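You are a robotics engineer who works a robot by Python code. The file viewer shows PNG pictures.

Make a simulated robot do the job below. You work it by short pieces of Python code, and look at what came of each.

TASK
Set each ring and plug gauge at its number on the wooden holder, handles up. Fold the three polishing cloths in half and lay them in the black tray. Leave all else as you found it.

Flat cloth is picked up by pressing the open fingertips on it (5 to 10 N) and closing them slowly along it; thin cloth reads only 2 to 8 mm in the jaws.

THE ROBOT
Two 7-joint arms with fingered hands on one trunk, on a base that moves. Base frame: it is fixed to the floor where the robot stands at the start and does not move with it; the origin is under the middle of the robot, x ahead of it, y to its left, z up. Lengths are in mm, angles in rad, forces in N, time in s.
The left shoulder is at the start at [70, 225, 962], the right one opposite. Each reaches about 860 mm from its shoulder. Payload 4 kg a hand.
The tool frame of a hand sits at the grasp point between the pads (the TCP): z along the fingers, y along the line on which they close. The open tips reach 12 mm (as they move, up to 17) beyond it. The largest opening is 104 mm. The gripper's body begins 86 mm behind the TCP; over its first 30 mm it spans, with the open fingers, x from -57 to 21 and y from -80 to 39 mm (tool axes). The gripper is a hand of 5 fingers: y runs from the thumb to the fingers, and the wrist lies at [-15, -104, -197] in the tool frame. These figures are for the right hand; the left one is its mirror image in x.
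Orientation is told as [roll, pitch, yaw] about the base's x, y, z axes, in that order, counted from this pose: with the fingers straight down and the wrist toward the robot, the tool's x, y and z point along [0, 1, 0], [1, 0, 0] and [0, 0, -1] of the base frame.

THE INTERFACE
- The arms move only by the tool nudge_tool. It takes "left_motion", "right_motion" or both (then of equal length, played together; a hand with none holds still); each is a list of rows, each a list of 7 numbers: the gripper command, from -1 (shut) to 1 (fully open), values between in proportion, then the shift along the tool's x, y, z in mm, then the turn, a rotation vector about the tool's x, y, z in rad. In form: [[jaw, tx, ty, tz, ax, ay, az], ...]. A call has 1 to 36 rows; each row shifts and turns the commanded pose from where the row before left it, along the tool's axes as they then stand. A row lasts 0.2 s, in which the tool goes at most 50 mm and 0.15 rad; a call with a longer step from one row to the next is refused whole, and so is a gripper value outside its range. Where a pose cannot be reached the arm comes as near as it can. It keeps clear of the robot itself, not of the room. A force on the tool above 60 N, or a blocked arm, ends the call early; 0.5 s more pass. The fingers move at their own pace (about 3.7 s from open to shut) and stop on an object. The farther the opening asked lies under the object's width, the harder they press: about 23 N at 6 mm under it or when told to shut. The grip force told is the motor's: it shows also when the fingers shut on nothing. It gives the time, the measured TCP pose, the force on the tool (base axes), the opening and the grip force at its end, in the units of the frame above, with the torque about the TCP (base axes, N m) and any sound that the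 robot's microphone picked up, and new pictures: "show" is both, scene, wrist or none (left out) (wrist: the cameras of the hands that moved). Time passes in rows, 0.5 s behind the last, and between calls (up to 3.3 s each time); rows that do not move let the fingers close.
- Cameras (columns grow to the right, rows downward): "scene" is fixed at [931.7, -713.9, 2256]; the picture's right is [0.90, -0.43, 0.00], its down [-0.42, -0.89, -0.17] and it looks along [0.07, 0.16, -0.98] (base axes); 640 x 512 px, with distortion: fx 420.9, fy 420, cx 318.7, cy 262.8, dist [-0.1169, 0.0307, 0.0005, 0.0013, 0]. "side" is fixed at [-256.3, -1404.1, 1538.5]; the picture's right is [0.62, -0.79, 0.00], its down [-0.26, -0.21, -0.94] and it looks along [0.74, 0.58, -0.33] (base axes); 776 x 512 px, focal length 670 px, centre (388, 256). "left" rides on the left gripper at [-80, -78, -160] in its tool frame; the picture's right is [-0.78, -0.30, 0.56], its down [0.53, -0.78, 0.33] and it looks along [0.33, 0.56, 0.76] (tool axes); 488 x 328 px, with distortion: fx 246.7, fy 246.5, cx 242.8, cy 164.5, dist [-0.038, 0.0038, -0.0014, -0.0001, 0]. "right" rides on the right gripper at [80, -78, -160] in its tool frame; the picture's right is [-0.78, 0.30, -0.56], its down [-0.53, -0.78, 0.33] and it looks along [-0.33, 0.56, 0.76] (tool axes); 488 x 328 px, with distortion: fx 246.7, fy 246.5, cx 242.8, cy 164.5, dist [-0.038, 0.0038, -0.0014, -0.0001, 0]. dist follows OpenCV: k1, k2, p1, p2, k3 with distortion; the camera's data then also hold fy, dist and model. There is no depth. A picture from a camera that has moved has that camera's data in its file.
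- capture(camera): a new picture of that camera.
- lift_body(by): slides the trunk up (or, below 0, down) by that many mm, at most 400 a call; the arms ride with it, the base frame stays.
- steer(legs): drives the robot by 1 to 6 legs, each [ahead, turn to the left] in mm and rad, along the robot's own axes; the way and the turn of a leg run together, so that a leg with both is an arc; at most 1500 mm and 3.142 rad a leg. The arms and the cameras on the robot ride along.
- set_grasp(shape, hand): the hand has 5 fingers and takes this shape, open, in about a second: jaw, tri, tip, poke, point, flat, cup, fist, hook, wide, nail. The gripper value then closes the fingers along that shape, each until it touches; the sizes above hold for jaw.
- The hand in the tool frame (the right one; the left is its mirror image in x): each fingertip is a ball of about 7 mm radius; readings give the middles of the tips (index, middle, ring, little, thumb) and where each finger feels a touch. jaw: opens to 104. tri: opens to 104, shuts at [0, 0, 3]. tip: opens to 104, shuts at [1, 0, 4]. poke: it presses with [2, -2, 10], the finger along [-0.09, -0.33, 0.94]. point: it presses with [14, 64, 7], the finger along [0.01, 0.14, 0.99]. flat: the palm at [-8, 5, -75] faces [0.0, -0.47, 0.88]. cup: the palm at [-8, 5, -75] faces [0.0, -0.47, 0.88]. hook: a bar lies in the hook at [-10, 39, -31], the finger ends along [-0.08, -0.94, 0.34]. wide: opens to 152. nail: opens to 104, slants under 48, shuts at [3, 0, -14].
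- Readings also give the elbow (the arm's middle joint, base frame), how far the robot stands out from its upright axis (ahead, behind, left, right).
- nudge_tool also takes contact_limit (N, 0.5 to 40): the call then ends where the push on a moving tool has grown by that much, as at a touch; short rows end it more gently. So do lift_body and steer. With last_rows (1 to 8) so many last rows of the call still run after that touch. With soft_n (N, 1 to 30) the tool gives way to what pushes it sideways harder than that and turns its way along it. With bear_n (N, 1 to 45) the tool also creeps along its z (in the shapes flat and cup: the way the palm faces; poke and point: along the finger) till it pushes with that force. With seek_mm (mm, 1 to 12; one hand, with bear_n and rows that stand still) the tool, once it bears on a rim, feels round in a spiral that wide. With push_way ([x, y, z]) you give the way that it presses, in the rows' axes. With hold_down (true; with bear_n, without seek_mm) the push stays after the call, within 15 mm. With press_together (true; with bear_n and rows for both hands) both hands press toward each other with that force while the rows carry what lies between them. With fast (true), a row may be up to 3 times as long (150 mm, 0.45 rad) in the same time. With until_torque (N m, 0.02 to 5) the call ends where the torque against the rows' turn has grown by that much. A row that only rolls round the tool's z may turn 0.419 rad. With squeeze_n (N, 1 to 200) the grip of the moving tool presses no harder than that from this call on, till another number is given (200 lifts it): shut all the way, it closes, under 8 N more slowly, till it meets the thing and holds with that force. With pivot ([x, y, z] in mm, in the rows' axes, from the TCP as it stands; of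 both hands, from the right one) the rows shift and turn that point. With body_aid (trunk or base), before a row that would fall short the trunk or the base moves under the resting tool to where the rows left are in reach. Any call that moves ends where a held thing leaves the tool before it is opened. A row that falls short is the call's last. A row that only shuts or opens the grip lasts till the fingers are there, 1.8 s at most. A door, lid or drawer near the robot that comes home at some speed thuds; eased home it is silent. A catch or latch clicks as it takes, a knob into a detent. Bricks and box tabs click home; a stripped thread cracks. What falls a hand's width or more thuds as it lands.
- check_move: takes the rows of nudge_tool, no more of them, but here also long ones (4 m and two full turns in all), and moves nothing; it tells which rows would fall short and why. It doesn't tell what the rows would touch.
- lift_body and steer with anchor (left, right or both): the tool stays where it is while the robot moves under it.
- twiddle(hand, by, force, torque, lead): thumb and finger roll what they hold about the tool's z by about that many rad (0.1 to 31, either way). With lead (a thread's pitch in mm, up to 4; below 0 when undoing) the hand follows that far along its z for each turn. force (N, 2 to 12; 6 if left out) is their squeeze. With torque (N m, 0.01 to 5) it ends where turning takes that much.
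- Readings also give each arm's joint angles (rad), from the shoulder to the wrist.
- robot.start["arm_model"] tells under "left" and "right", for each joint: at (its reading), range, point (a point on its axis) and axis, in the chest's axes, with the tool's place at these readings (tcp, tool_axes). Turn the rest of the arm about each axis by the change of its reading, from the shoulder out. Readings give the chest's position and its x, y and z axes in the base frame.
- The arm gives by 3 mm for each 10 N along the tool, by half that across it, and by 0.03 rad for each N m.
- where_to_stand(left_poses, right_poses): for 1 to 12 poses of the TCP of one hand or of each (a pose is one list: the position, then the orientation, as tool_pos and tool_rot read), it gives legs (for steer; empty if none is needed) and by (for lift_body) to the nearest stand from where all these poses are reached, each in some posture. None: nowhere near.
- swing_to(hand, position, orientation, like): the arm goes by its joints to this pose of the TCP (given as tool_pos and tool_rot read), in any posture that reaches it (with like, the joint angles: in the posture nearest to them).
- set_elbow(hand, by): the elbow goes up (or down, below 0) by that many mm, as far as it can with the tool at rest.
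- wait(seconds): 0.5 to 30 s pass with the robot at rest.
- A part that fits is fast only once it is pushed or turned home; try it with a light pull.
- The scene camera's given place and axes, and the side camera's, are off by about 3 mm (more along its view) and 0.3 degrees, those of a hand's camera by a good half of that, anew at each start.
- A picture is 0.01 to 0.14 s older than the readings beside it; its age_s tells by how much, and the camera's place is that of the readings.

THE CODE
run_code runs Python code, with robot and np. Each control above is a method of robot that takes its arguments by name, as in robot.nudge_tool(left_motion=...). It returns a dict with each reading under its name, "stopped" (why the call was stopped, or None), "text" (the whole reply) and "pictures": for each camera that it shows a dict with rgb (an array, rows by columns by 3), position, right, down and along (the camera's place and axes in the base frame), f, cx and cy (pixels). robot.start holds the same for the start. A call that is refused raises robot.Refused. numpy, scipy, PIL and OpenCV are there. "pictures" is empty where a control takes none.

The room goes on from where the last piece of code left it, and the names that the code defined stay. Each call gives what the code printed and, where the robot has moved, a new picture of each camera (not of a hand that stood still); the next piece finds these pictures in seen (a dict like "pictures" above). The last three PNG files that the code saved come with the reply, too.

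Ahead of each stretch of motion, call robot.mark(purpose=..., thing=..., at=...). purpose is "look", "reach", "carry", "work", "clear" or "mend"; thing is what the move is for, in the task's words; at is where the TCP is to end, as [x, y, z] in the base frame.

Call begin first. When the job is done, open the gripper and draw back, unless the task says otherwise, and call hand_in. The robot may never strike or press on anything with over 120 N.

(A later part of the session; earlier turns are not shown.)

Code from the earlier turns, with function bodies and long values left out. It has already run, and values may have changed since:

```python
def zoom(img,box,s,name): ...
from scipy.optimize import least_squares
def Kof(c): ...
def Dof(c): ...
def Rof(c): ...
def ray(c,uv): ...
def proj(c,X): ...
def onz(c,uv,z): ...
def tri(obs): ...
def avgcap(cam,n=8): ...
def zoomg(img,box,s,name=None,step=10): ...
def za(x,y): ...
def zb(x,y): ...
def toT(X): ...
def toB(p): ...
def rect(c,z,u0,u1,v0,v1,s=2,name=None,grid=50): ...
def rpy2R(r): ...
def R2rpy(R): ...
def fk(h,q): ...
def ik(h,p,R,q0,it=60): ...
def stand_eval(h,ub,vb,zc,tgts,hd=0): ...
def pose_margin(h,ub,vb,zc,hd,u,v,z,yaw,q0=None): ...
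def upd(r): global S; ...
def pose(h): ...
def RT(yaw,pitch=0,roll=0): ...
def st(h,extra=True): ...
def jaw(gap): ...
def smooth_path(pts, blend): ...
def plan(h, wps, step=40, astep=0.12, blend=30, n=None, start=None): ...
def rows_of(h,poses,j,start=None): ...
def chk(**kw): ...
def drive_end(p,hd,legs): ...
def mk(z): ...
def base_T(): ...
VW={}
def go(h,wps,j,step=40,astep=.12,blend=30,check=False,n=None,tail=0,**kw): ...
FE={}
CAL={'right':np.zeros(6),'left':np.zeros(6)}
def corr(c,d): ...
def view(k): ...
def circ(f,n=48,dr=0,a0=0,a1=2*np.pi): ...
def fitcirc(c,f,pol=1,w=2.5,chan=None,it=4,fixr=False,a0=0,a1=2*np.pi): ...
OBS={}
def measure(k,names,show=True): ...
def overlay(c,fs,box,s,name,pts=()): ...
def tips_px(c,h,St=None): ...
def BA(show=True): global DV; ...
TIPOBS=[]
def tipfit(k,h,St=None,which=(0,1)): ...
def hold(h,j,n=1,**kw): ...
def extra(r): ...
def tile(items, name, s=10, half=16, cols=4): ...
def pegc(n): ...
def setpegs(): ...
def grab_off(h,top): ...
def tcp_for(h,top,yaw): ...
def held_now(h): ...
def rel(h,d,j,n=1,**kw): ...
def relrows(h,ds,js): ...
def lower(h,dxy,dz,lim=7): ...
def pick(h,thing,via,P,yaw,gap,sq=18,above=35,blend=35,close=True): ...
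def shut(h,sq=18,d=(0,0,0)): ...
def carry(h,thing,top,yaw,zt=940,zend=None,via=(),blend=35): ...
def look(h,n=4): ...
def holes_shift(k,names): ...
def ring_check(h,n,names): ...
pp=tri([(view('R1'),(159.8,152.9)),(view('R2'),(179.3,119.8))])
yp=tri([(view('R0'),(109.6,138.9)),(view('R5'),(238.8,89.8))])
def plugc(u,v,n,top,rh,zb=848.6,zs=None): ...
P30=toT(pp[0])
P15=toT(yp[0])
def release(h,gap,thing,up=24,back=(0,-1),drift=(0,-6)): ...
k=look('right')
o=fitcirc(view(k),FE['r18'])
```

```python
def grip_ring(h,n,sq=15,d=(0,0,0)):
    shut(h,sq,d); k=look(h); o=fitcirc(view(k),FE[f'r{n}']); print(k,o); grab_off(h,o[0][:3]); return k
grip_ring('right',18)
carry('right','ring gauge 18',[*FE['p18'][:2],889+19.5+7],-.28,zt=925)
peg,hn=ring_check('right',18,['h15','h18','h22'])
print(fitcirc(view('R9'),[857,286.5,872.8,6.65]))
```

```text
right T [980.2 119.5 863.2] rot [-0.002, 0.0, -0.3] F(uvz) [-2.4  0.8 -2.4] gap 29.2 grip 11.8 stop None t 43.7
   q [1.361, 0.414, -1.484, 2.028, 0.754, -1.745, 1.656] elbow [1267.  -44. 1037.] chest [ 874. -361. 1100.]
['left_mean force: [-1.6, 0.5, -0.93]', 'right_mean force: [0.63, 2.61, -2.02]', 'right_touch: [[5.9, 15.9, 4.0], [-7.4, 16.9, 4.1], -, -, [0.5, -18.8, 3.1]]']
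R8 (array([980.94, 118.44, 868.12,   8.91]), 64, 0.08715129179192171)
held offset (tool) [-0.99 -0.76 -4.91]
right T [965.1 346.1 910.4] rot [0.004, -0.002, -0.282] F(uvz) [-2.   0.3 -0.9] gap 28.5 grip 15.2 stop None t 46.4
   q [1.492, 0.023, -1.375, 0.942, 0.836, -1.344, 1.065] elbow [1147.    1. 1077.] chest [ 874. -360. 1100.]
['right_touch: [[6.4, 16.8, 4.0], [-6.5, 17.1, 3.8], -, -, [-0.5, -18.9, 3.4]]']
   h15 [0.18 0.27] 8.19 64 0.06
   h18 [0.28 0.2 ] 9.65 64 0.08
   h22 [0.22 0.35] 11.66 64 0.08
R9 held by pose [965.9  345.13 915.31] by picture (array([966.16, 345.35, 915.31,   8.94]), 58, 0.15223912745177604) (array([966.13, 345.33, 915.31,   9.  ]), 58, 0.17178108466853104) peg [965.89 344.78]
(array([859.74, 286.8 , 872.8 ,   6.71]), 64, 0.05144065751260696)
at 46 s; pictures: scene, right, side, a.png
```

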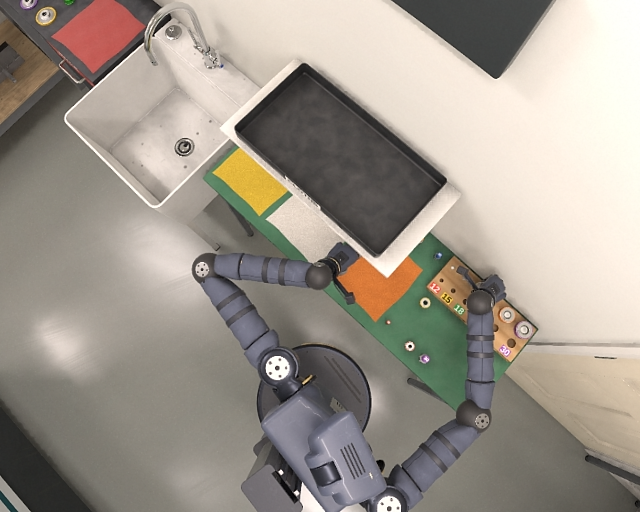

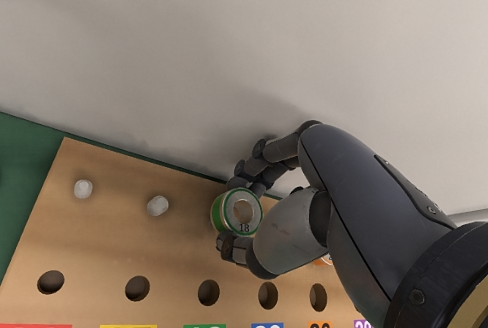

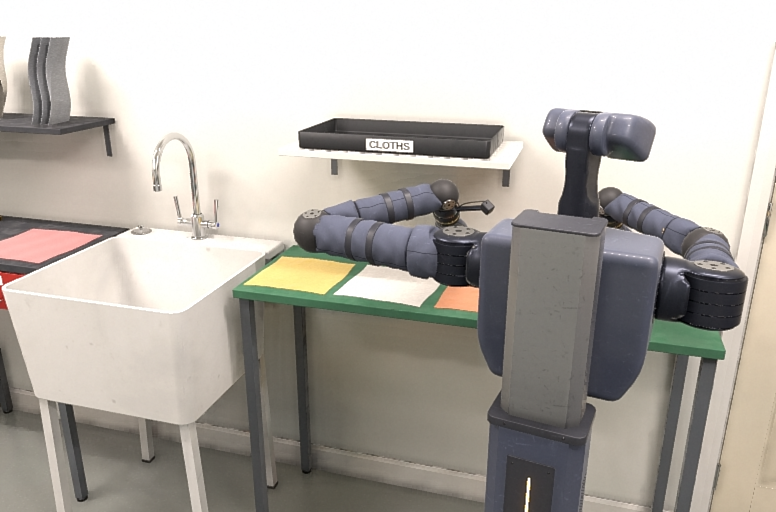

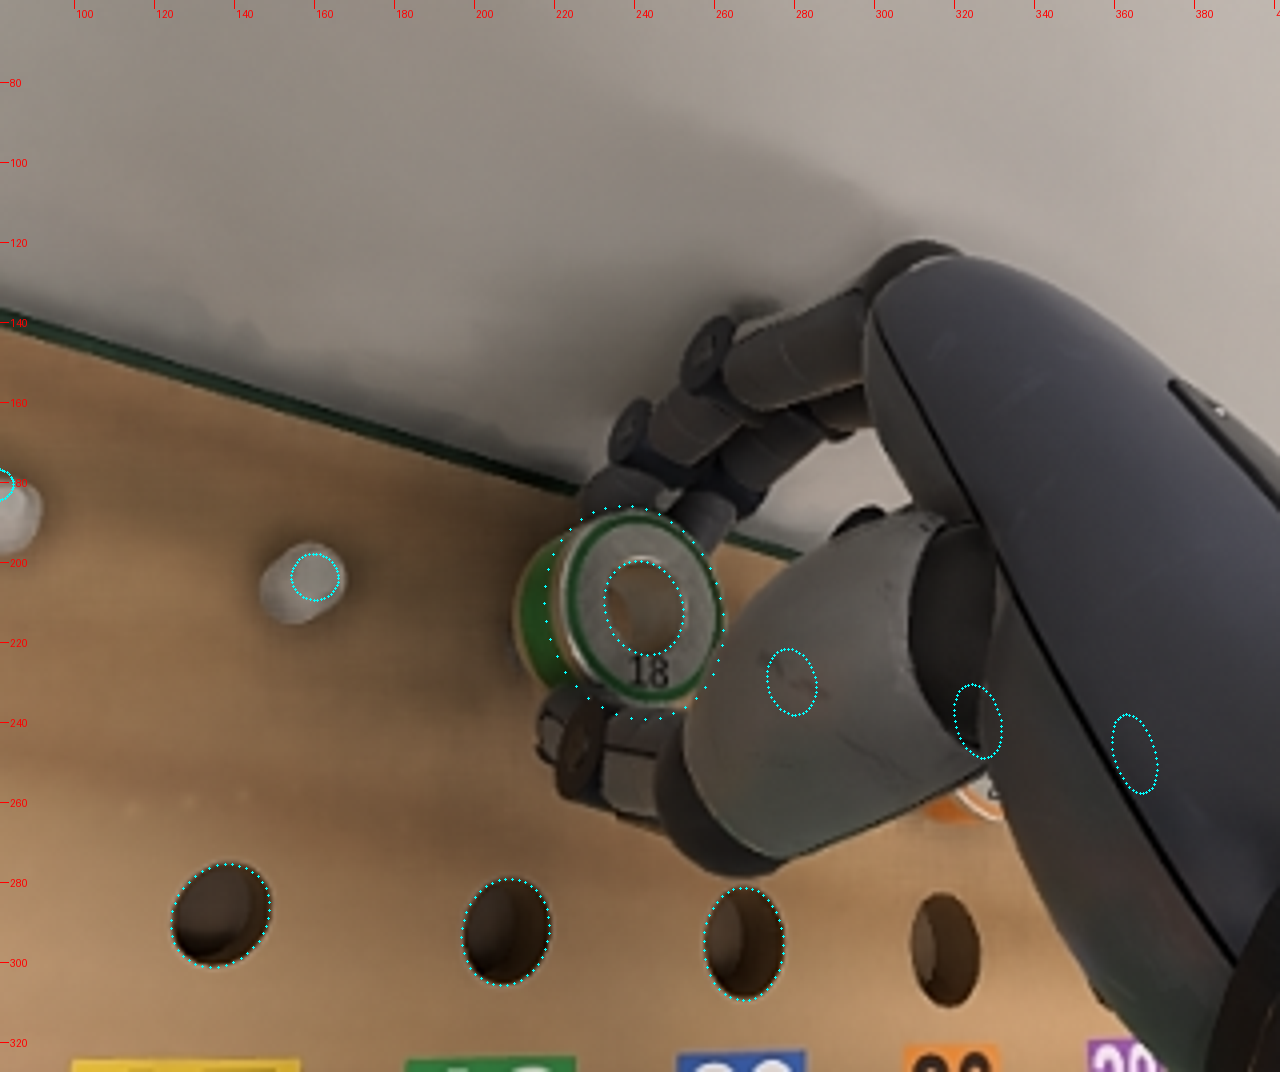

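```python
lower('right',(-.25,-.55),24.6)
FE['h12']=[859.6,286.5,872.8,6.65]; measure('R9',['h12']); measure('R7',['r15']); measure('R8',['r15','r12']); BA(); setpegs()
def ringc(n,R): f=FE[f'r{n}']; return [f,[f[0],f[1],f[2]-2,R],[f[0],f[1],850.5,R]]
tile([(view('R7'),FE['r15'][:3],ringc(15,17.5)),(view('R2'),FE['r12'][:3],ringc(12,16)),(view('R7'),FE['r18'][:3],ringc(18,19)),(view('L0'),FE['r22'][:3],ringc(22,22))],'a.png',s=8,half=40,cols=2)
c=view('R7'); print('holder front',[toT(onz(c,uv,872.8)).round(1) for uv in[(81.5,0),(160,44),(240,89)]])
```

```text
['right_touch: [[6.0, 16.4, 3.8], [-6.7, 16.6, 3.7], -, -, [-0.5, -18.7, 2.8]]']
right T [965.4 345.1 887. ] rot [0.004, -0.002, -0.282] F(uvz) [-2.9  0.8 -2.4] gap 28.5 grip 14.7 stop None t 47.9
held top at [966.1 344.1 891.9]
R9 h12 [859.74 286.8  872.8    6.71] d [0.14 0.3 ] 64 0.05 
R7 r15 [869.21 193.63 868.12   7.48] d [-0.62  0.37] 63 0.08 
R8 r15 [869.24 193.92 868.12   7.49] d [-0.59  0.66] 63 0.13 
R8 r12 [924.94  52.8  868.12   6.2 ] d [-1.39  0.92] 64 0.17 
cost 7.3 n 151
right [-0.65 -0.46  0.45] [ 2.  -0.4 -0.2]
left [-0. -0. -0.] [-0.  0.  0.]
{'h12': [859.7, 286.9, 872.6], 'h15': [911.0, 287.1, 872.6], 'h18': [966.1, 287.3, 872.6], 'h22': [1026.7, 287.5, 872.6], 'h26': [1094.4, 287.7, 872.6], 'h30': [1168.5, 287.9, 872.6], 'r12': [925.7, 52.8, 866.6], 'r15': [869.3, 195.0, 866.6], 'r18': [981.0, 121.0, 866.6], 'r22': [639.2, 345.2, 866.6], 'r26': [1152.8, 120.8, 866.6], 'r30': [1062.2, 53.0, 866.6]}
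holder front [array([836.7, 237.4, 872.8]), array([892.9, 233.8, 872.8]), array([968.2, 229.5, 872.8])]
at 48 s; pictures: scene, right, side, a.png
```

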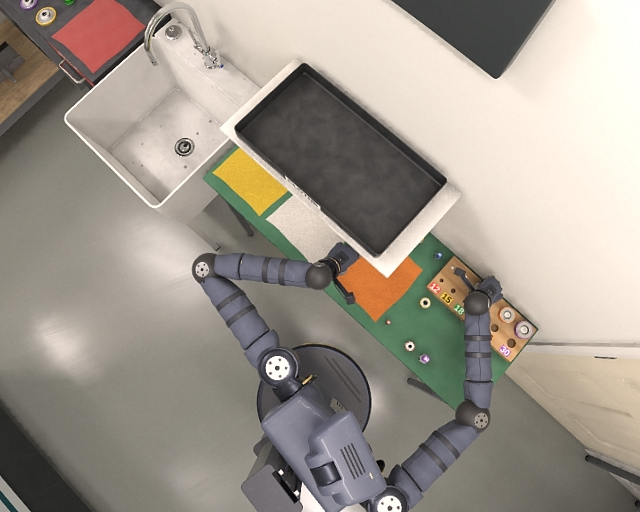

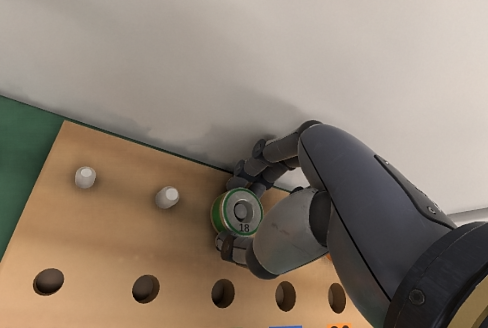

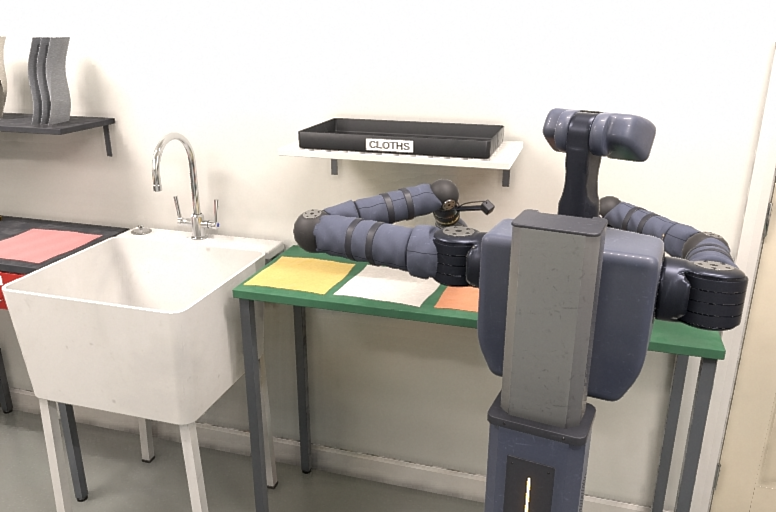

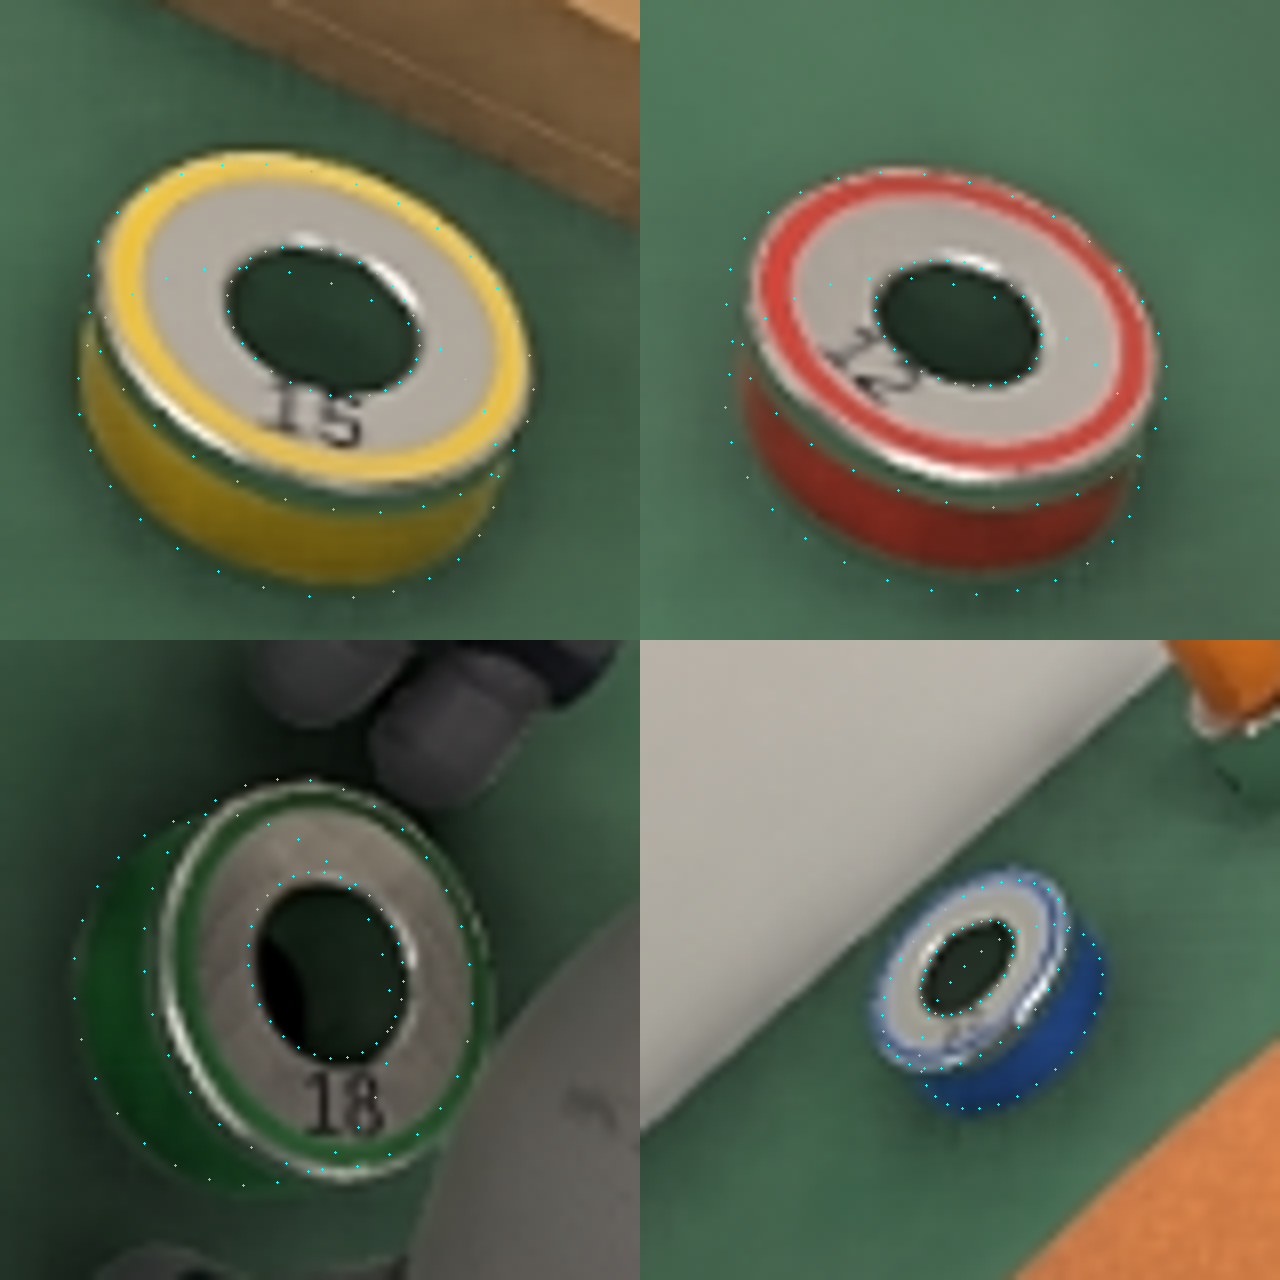

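```python
import inspect
def BA(show=True):
    views=sorted({k for k,n in OBS}); feats=sorted({n for k,n in OBS})
    zg=lambda n:'h' if n[0]=='h' else n
    zs=sorted({zg(n) for n in feats}); nv=len(views); nf=len(feats)
    z0={g:(872.8 if g=='h' else (868. if g[0]=='r' else 896.6)) for g in zs}
    x0=np.r_[CAL['right'],CAL['left'],np.zeros(6*nv),np.ravel([FE[n][:2] for n in feats]),[z0[g] for g in zs]]
    sc=np.array([1.7]*3+[.003]*3); sv=np.array([.4]*3+[.0008]*3)
    def un(x):
        dv=x[12:12+6*nv].reshape(nv,6); uv=x[12+6*nv:12+6*nv+2*nf].reshape(nf,2); zz=dict(zip(zs,x[12+6*nv+2*nf:]))
        return dv,{n:np.r_[uv[i],zz[zg(n)]] for i,n in enumerate(feats)},zz
    NS={k:[n for kk,n in OBS if kk==k] for k in views}
    def fun(x):
        dv,F,zz=un(x); out=[x[:6]/sc,x[6:12]/sc,(dv/sv).ravel()]
        for i,k in enumerate(views):
            cal=x[:6] if k[0]=='R' else x[6:12]; c=corr(VW[k],cal+dv[i]); ns=NS[k]
            out.append(((proj(c,toB(np.array([F[n] for n in ns])))-np.array([OBS[k,n][0] for n in ns]))/.15).ravel())
        for k,X,uv in TIPOBS:
            cal=x[:6] if k[0]=='R' else x[6:12]; out.append((proj(corr(VW[k],cal),X)-uv)/.6)
        out.append(np.array([(zz[g]-z0[g])/1.5 for g in zs]))
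        return np.concatenate(out)
    so=least_squares(fun,x0,loss='soft_l1',f_scale=2,x_scale='jac',max_nfev=12); dv,F,zz=un(so.x)
    CAL['right'],CAL['left']=so.x[:6],so.x[6:12]
    for n in F: FE[n][:3]=list(F[n])
    if show:
        print('cost',round(so.cost,1),'n',len(so.fun))
        for h in CAL: print(h,CAL[h][:3].round(2),(CAL[h][3:]*1000).round(1))
        print({n:np.round(F[n],1).tolist() for n in F})
OBS['R7','r18']=(proj(view('R7'),toB(fitcirc(view('R7'),FE['r18'])[0][:3])),0)
BA(); setpegs()
release('right',42,'ring gauge 18')
pick('right','ring gauge 15',[((955,325,920),-.28)],[FE['r15'][0],FE['r15'][1]-1.5,863],-.2,44,above=35)
k=look('right'); o=fitcirc(view(k),FE['r15']); print(o); holes_shift(k,['h12','h15','h18','h22'])
```

```text
cost 4.2 n 157
right [-0.69 -0.37  0.09] [ 1.2 -0.8 -0.4]
left [-0.02 -0.01 -0.  ] [-0.  0.  0.]
{'h12': [859.6, 286.8, 873.0], 'h15': [910.8, 287.0, 873.0], 'h18': [965.9, 287.2, 873.0], 'h22': [1026.5, 287.4, 873.0], 'h26': [1094.2, 287.6, 873.0], 'h30': [1168.3, 287.8, 873.0], 'r12': [925.5, 52.9, 866.5], 'r15': [869.2, 194.4, 867.6], 'r18': [981.0, 119.9, 868.0], 'r22': [639.4, 343.5, 868.0], 'r26': [1152.6, 120.5, 868.0], 'r30': [1061.8, 52.3, 868.0]}
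right T [965.7 338.4 909.9] rot [0.004, -0.002, -0.282] F(uvz) [-1.7  1.5 -1.1] gap 42.5 grip 0.1 stop None t 50.0
right T [868.2 190.9 865.3] rot [0.002, -0.007, -0.201] F(uvz) [-1.6 -4.2  3.8] gap 42.0 grip 0.1 stop None t 52.3
['right_touch: [-, [-7.0, 47.2, -7.9], -, -, -]']
(array([868.37, 194.73, 867.62,   7.45]), 61, 0.08954202900314012)
   h12 [-0.22  0.14] 6.62 64 0.1
at 52 s; pictures: scene, right, side
```

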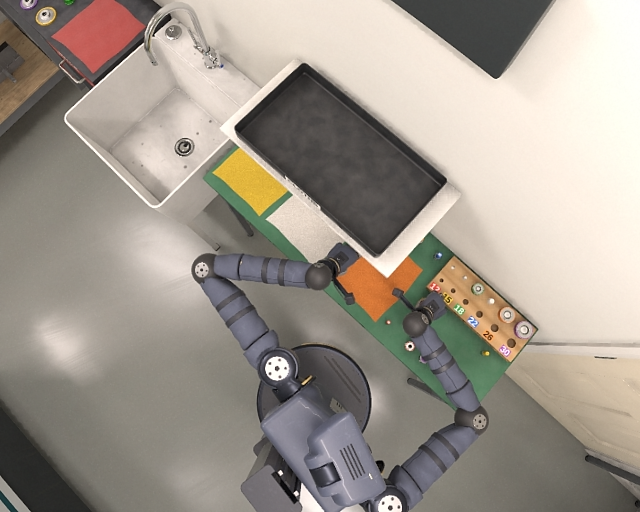

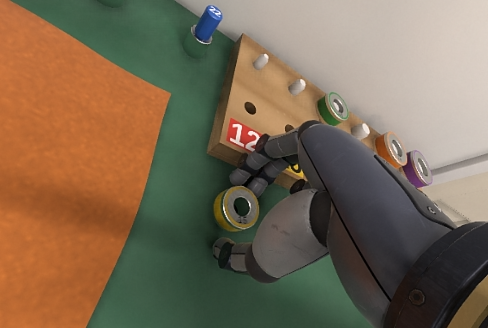

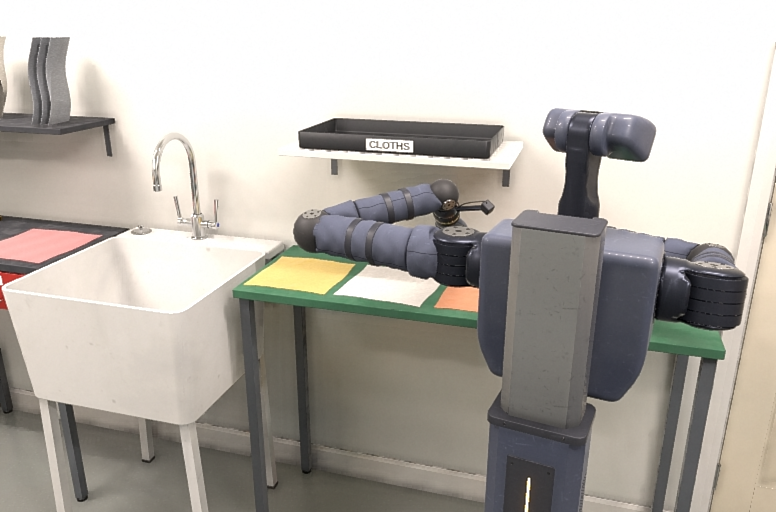

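```python
k=grip_ring('right',15); holes_shift(k,['h12'])
carry('right','ring gauge 15',[*FE['p15'][:2],889+19+7],-.2,zt=925)
peg,hn=ring_check('right',15,['h12','h15','h18','h22'])
```

```text
right T [868.6 193.1 863.4] rot [-0.0, 0.002, -0.199] F(uvz) [-2.3 -0.2 -1.5] gap 23.4 grip 14.8 stop None t 53.8
   q [1.401, 0.065, -1.496, 1.564, 0.757, -1.595, 1.503] elbow [1159.   -5. 1045.] chest [ 874. -361. 1099.]
['left_mean force: [-0.68, -0.8, -0.15]', 'right_mean force: [-1.79, 0.94, 0.03]', 'right_touch: [[5.5, 14.9, 4.5], [-6.9, 15.9, 3.5], -, -, [-0.1, -16.4, 3.8]]']
R11 (array([868.46, 193.32, 867.62,   7.38]), 62, 0.08409999833312476)
held offset (tool) [ 0.23  0.21 -4.22]
   h12 [-0.15  0.26] 6.67 64 0.1
right T [911.4 343.8 910.9] rot [-0.002, 0.002, -0.199] F(uvz) [-0.1  0.8 -3.2] gap 23.1 grip 14.8 stop None t 55.9
   q [1.539, -0.091, -1.464, 0.846, 0.929, -1.281, 1.042] elbow [1109.    4. 1091.] chest [ 874. -361. 1100.]
['right_touch: [[5.8, 15.1, 3.9], [-6.9, 14.5, 3.5], -, -, [-0.3, -16.6, 2.2]]']
   h12 [0.1 0.5] 6.67 64 0.06
   h15 [0.09 0.52] 8.16 64 0.07
   h18 [0.26 0.45] 9.63 64 0.08
   h22 [0.32 0.51] 11.61 64 0.1
R12 held by pose [911.24 344.02 915.12] by picture (array([911.05, 343.66, 915.12,   7.57]), 47, 0.168755120069358) (array([911.03, 343.72, 915.12,   7.5 ]), 49, 0.17933481858503875) peg [910.74 344.96]
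at 56 s; pictures: scene, right, side, a.png
```

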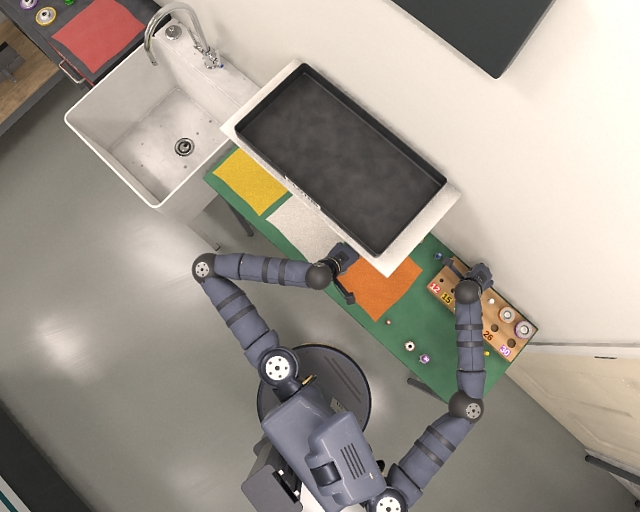

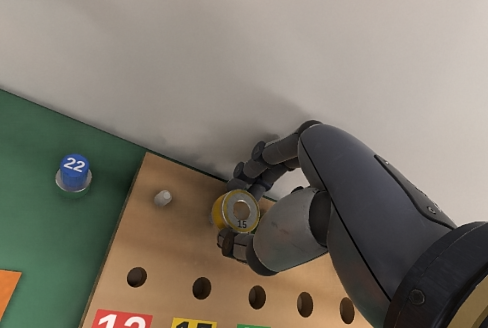

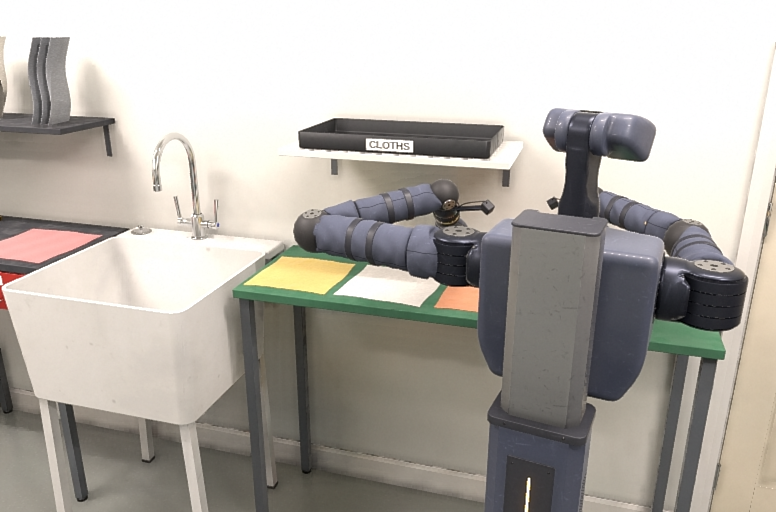

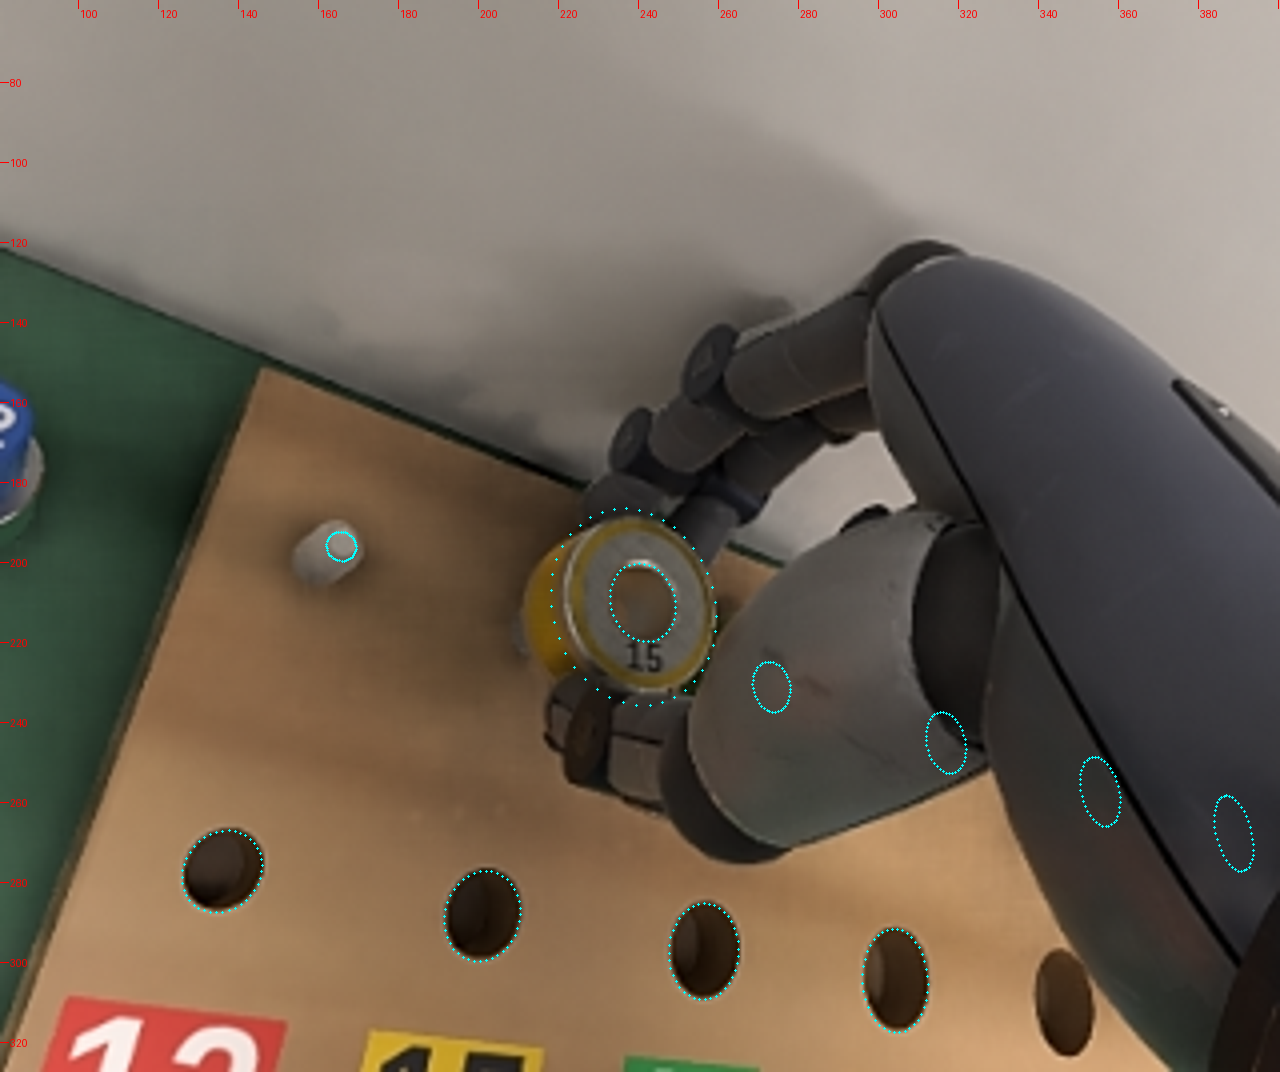

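```python
lower('right',(-.3,1.2),24.8)
```

```text
['right_touch: [[6.5, 15.4, 4.8], [-7.8, 14.7, 1.9], -, -, [0.6, -17.4, 3.0]]']
right T [911.  345.2 887. ] rot [-0.003, -0.003, -0.197] F(uvz) [-0.6  1.8  0.5] gap 23.3 grip 15.3 stop None t 57.4
held top at [910.8 345.4 891.2]
at 57 s; pictures: scene, right, side
```

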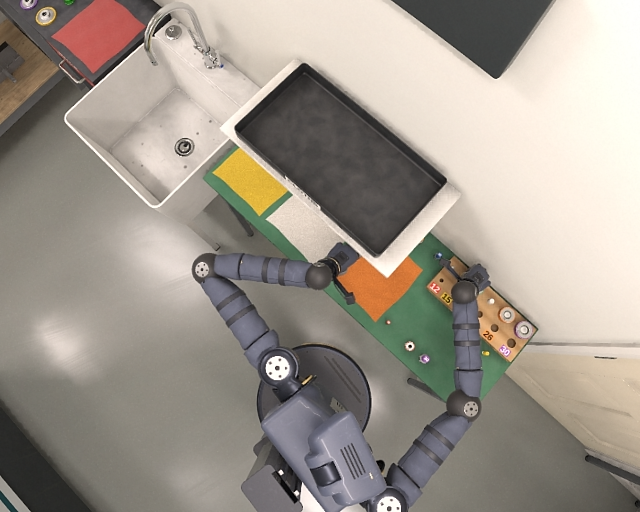

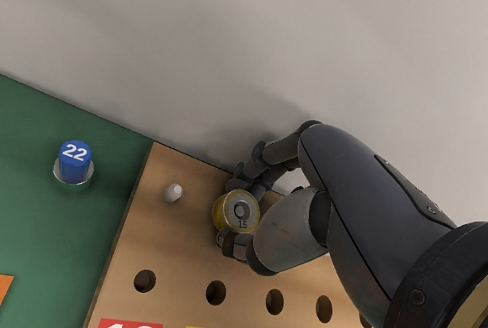

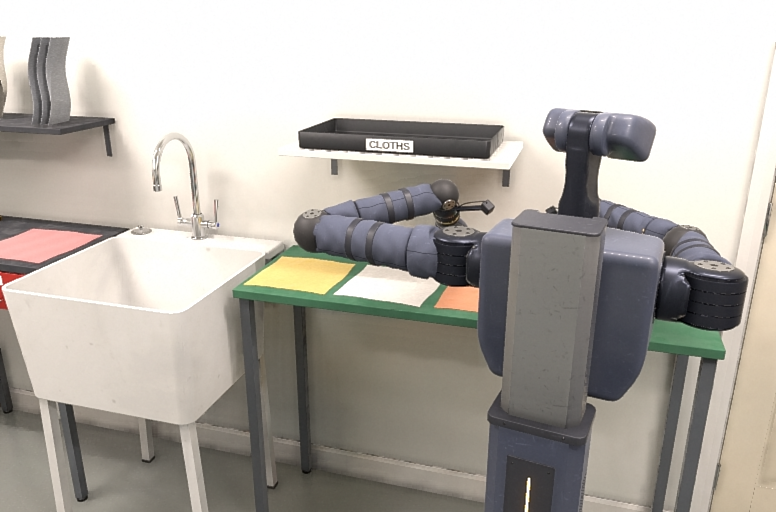

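```python
k=look('right'); KB=k
release('right',38,'ring gauge 15')
pick('right','ring gauge 12',[((912,315,920),-.2)],[*FE['r12'][:2],862.5],0.05,46,above=40)
k=look('right'); o=fitcirc(view(k),FE['r12']); print(k,o); holes_shift(k,['h12','h15','h18','h22'])
```

```text
right T [910.4 338.1 909.9] rot [-0.005, -0.003, -0.197] F(uvz) [-1.1  0.3 -1.5] gap 38.7 grip 0.0 stop None t 59.7
right T [925.   52.6 862.8] rot [0.0, 0.002, 0.047] F(uvz) [-0.9  1.6 -0.2] gap 44.7 grip 0.0 stop None t 62.3
[]
R14 (array([925.22,  52.85, 866.52,   5.85]), 60, 0.08309236269446707)
   h12 [-0.27  0.08] 6.53 64 0.01
   h15 [-0.09  0.06] 8.08 64 0.02
   h18 [-0.16 -0.08] 9.45 64 0.07
   h22 [-0.04  0.12] 11.41 64 0.18
at 62 s; pictures: scene, right, side
```

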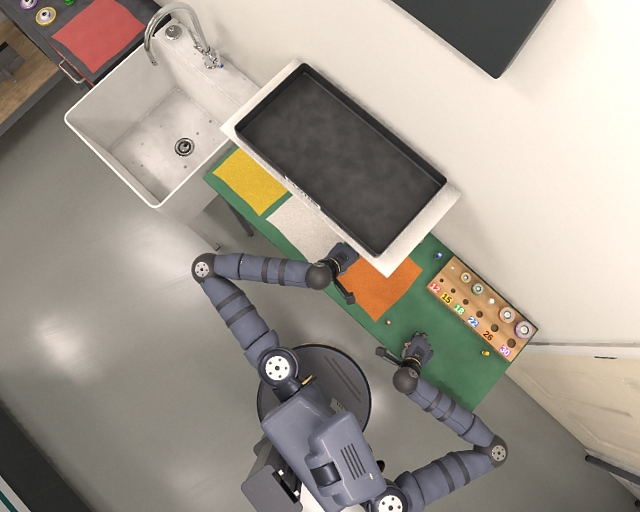

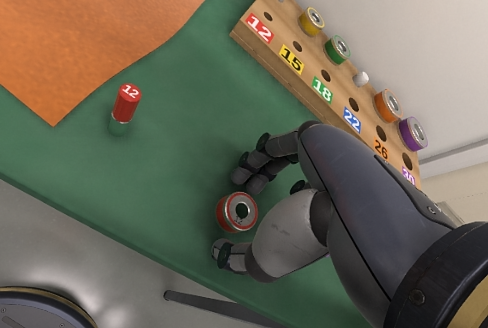

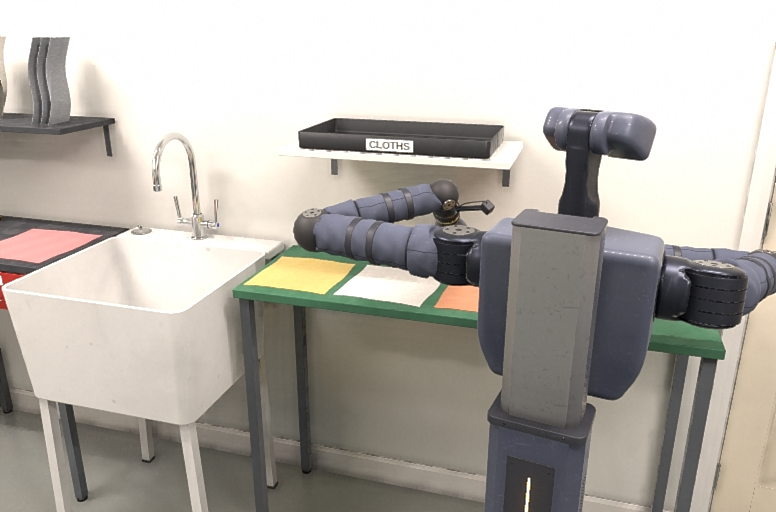

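```python
k=grip_ring('right',12)
carry('right','ring gauge 12',[*FE['p12'][:2],889+18+7],0.05,zt=922)
peg,hn=ring_check('right',12,['h12','h15','h18','h22'])
```

```text
right T [925.   52.6 863.1] rot [0.0, 0.002, 0.047] F(uvz) [-1.6  1.8 -0.2] gap 19.8 grip 15.2 stop None t 64.0
   q [1.41, 0.37, -1.574, 2.215, 0.77, -1.644, 1.6] elbow [1255.  -35. 1051.] chest [ 874. -361. 1102.]
['left_mean force: [-1.48, -0.92, -0.34]', 'right_mean force: [1.11, 1.61, -0.14]', 'right_touch: [[7.4, 14.1, 4.7], [-7.0, 12.4, 3.8], -, -, [2.3, -13.7, 3.1]]']
R15 (array([924.58,  53.75, 866.52,   5.83]), 61, 0.08101429272251526)
held offset (tool) [ 0.38  1.12 -3.42]
right T [859.4 343.2 910.7] rot [0.0, 0.004, 0.047] F(uvz) [-1.6  1.1 -0.4] gap 19.9 grip 14.9 stop None t 66.7
   q [1.56, -0.178, -1.499, 0.745, 1.061, -1.14, 0.81] elbow [1080.    3. 1097.] chest [ 874. -361. 1099.]
['right_touch: [[7.4, 14.1, 4.3], [-8.2, 13.2, 3.6], -, -, [2.1, -13.8, 3.0]]']
   h12 [-0.29  0.34] 6.64 64 0.07
   h15 [-0.34  0.33] 8.13 64 0.08
R16 held by pose [858.97 344.3  914.11] by picture (array([859.48, 344.41, 914.11,   6.02]), 59, 0.1623834197275258) (array([859.46, 344.44, 914.11,   6.  ]), 58, 0.1592054908280809) peg [859.07 344.65]
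at 67 s; pictures: scene, right, side, a.png
```

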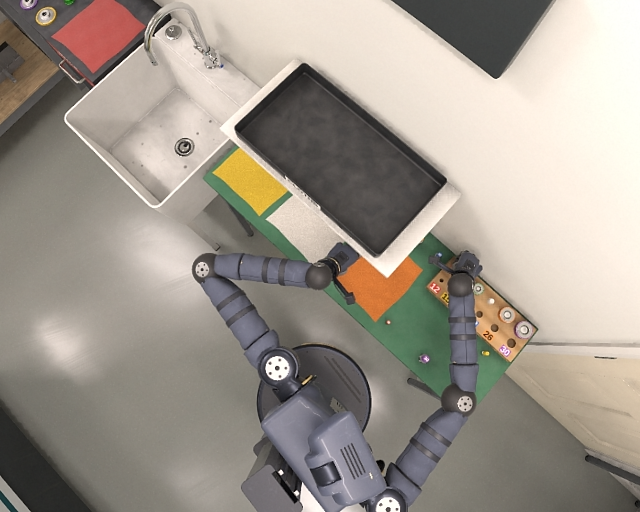

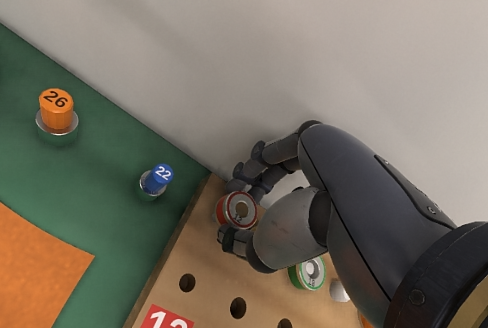

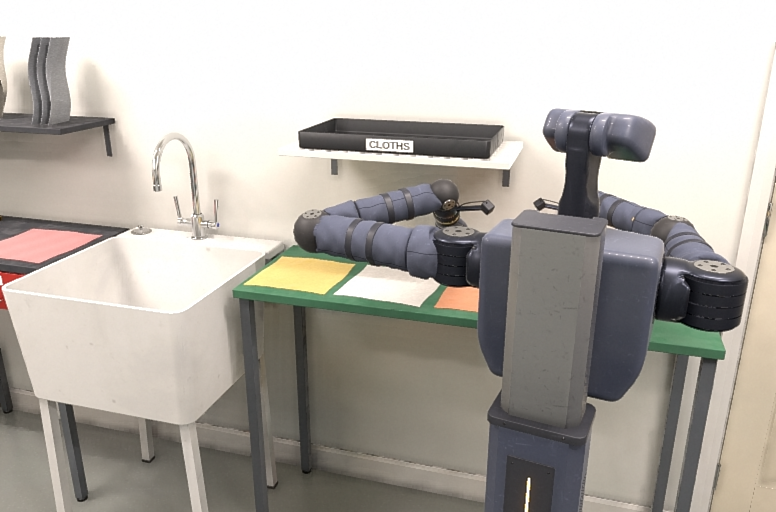

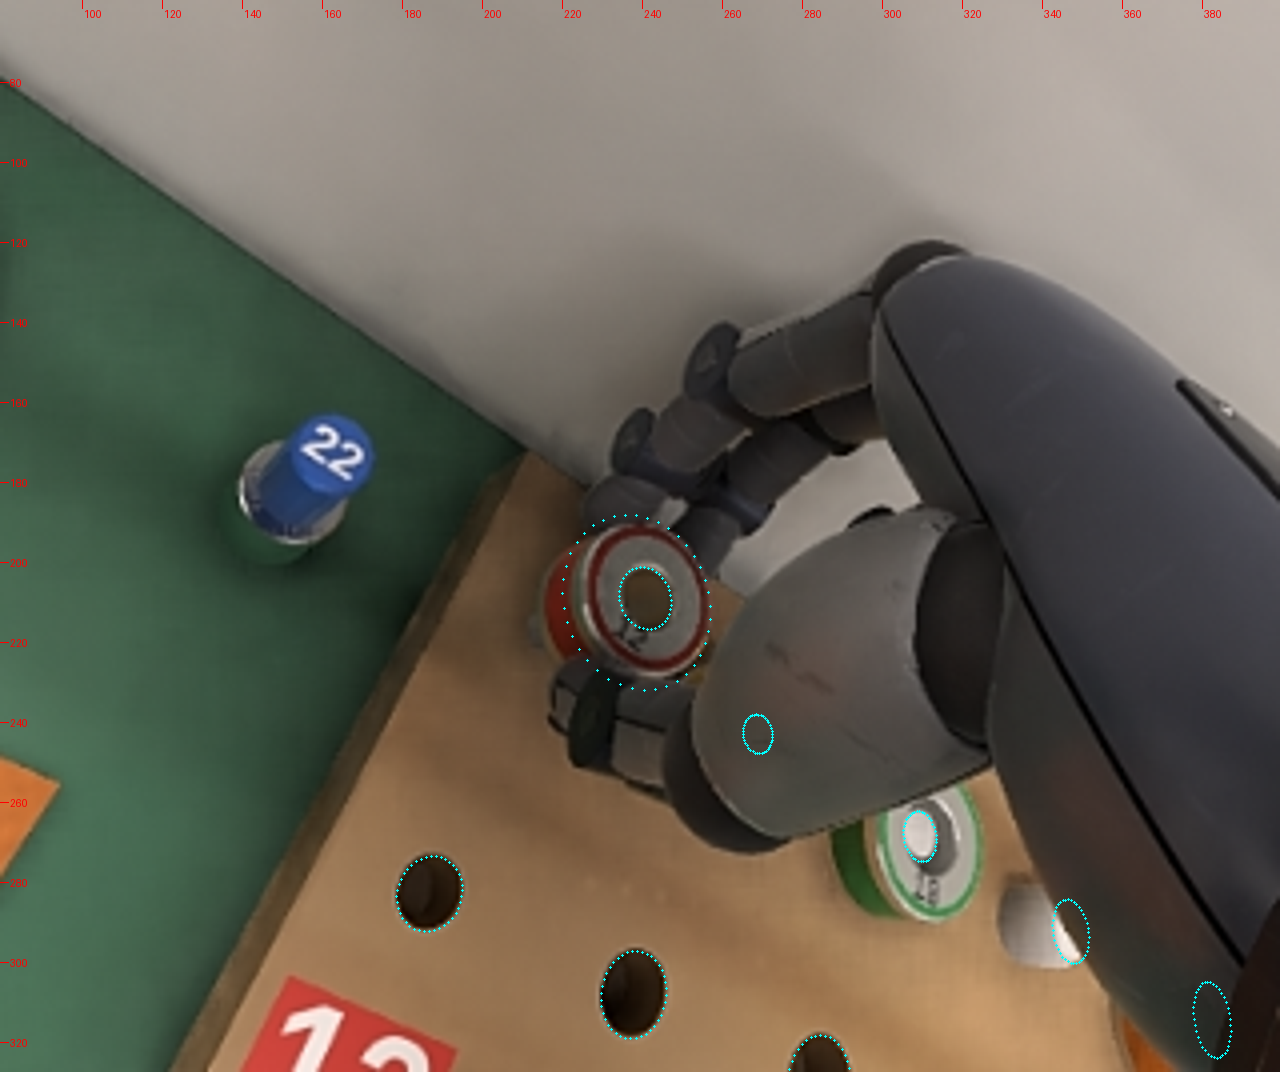

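```python
lower('right',(-.4,.2),24.4)
k=look('right'); print(k)
RH={12:5.5,15:6,18:6.5,22:7.5,26:9,30:10.5}
ZT=896.6
g22=tri([(view('R16'),(162.5,173.0)),(view('R13'),(76,152)),(view('R10'),(213,11))]); print(toT(g22[0]),g22[1])
g26=tri([(view('R16'),(55.5,98)),(view('L0'),(277.3,23.5))]); print(toT(g26[0]),g26[1])
g12=toT(onz(view('R14'),(130,91.5),ZT)); print(g12)
PL={30:[*P30[:2]],15:[*P15[:2]],22:[*toT(g22[0])[:2]],26:[*toT(g26[0])[:2]],12:[*g12[:2]]}
def pc(n,top=ZT): return plugc(*PL[n],n,top,RH[n],zb=top-48,zs=top-26)
tile([(view(k),[*PL[n],878],pc(n)) for k,n in[('R16',22),('R13',22),('R16',26),('L0',26),('R14',12),('R10',22)]],'a.png',s=7,half=36,cols=3)
```

```text
['right_touch: [[6.9, 12.9, 3.8], [-7.3, 12.7, 5.2], -, -, [0.4, -14.0, 3.2]]']
right T [859.2 343.5 886.7] rot [0.0, 0.002, 0.047] F(uvz) [-1.1  3.4 -1.1] gap 19.9 grip 14.6 stop None t 68.3
held top at [858.8 344.6 890.1]
R17
[796.52 342.55 895.66] [array([-0.1, -0.5]), array([-1.5, -0.5]), array([0.8, 1. ])]
[713.57 343.19 900.29] [array([-0.6, -1.5]), array([0.7, 0. ])]
[818.72  59.56 896.6 ]
at 68 s; pictures: scene, right, side, a.png
```

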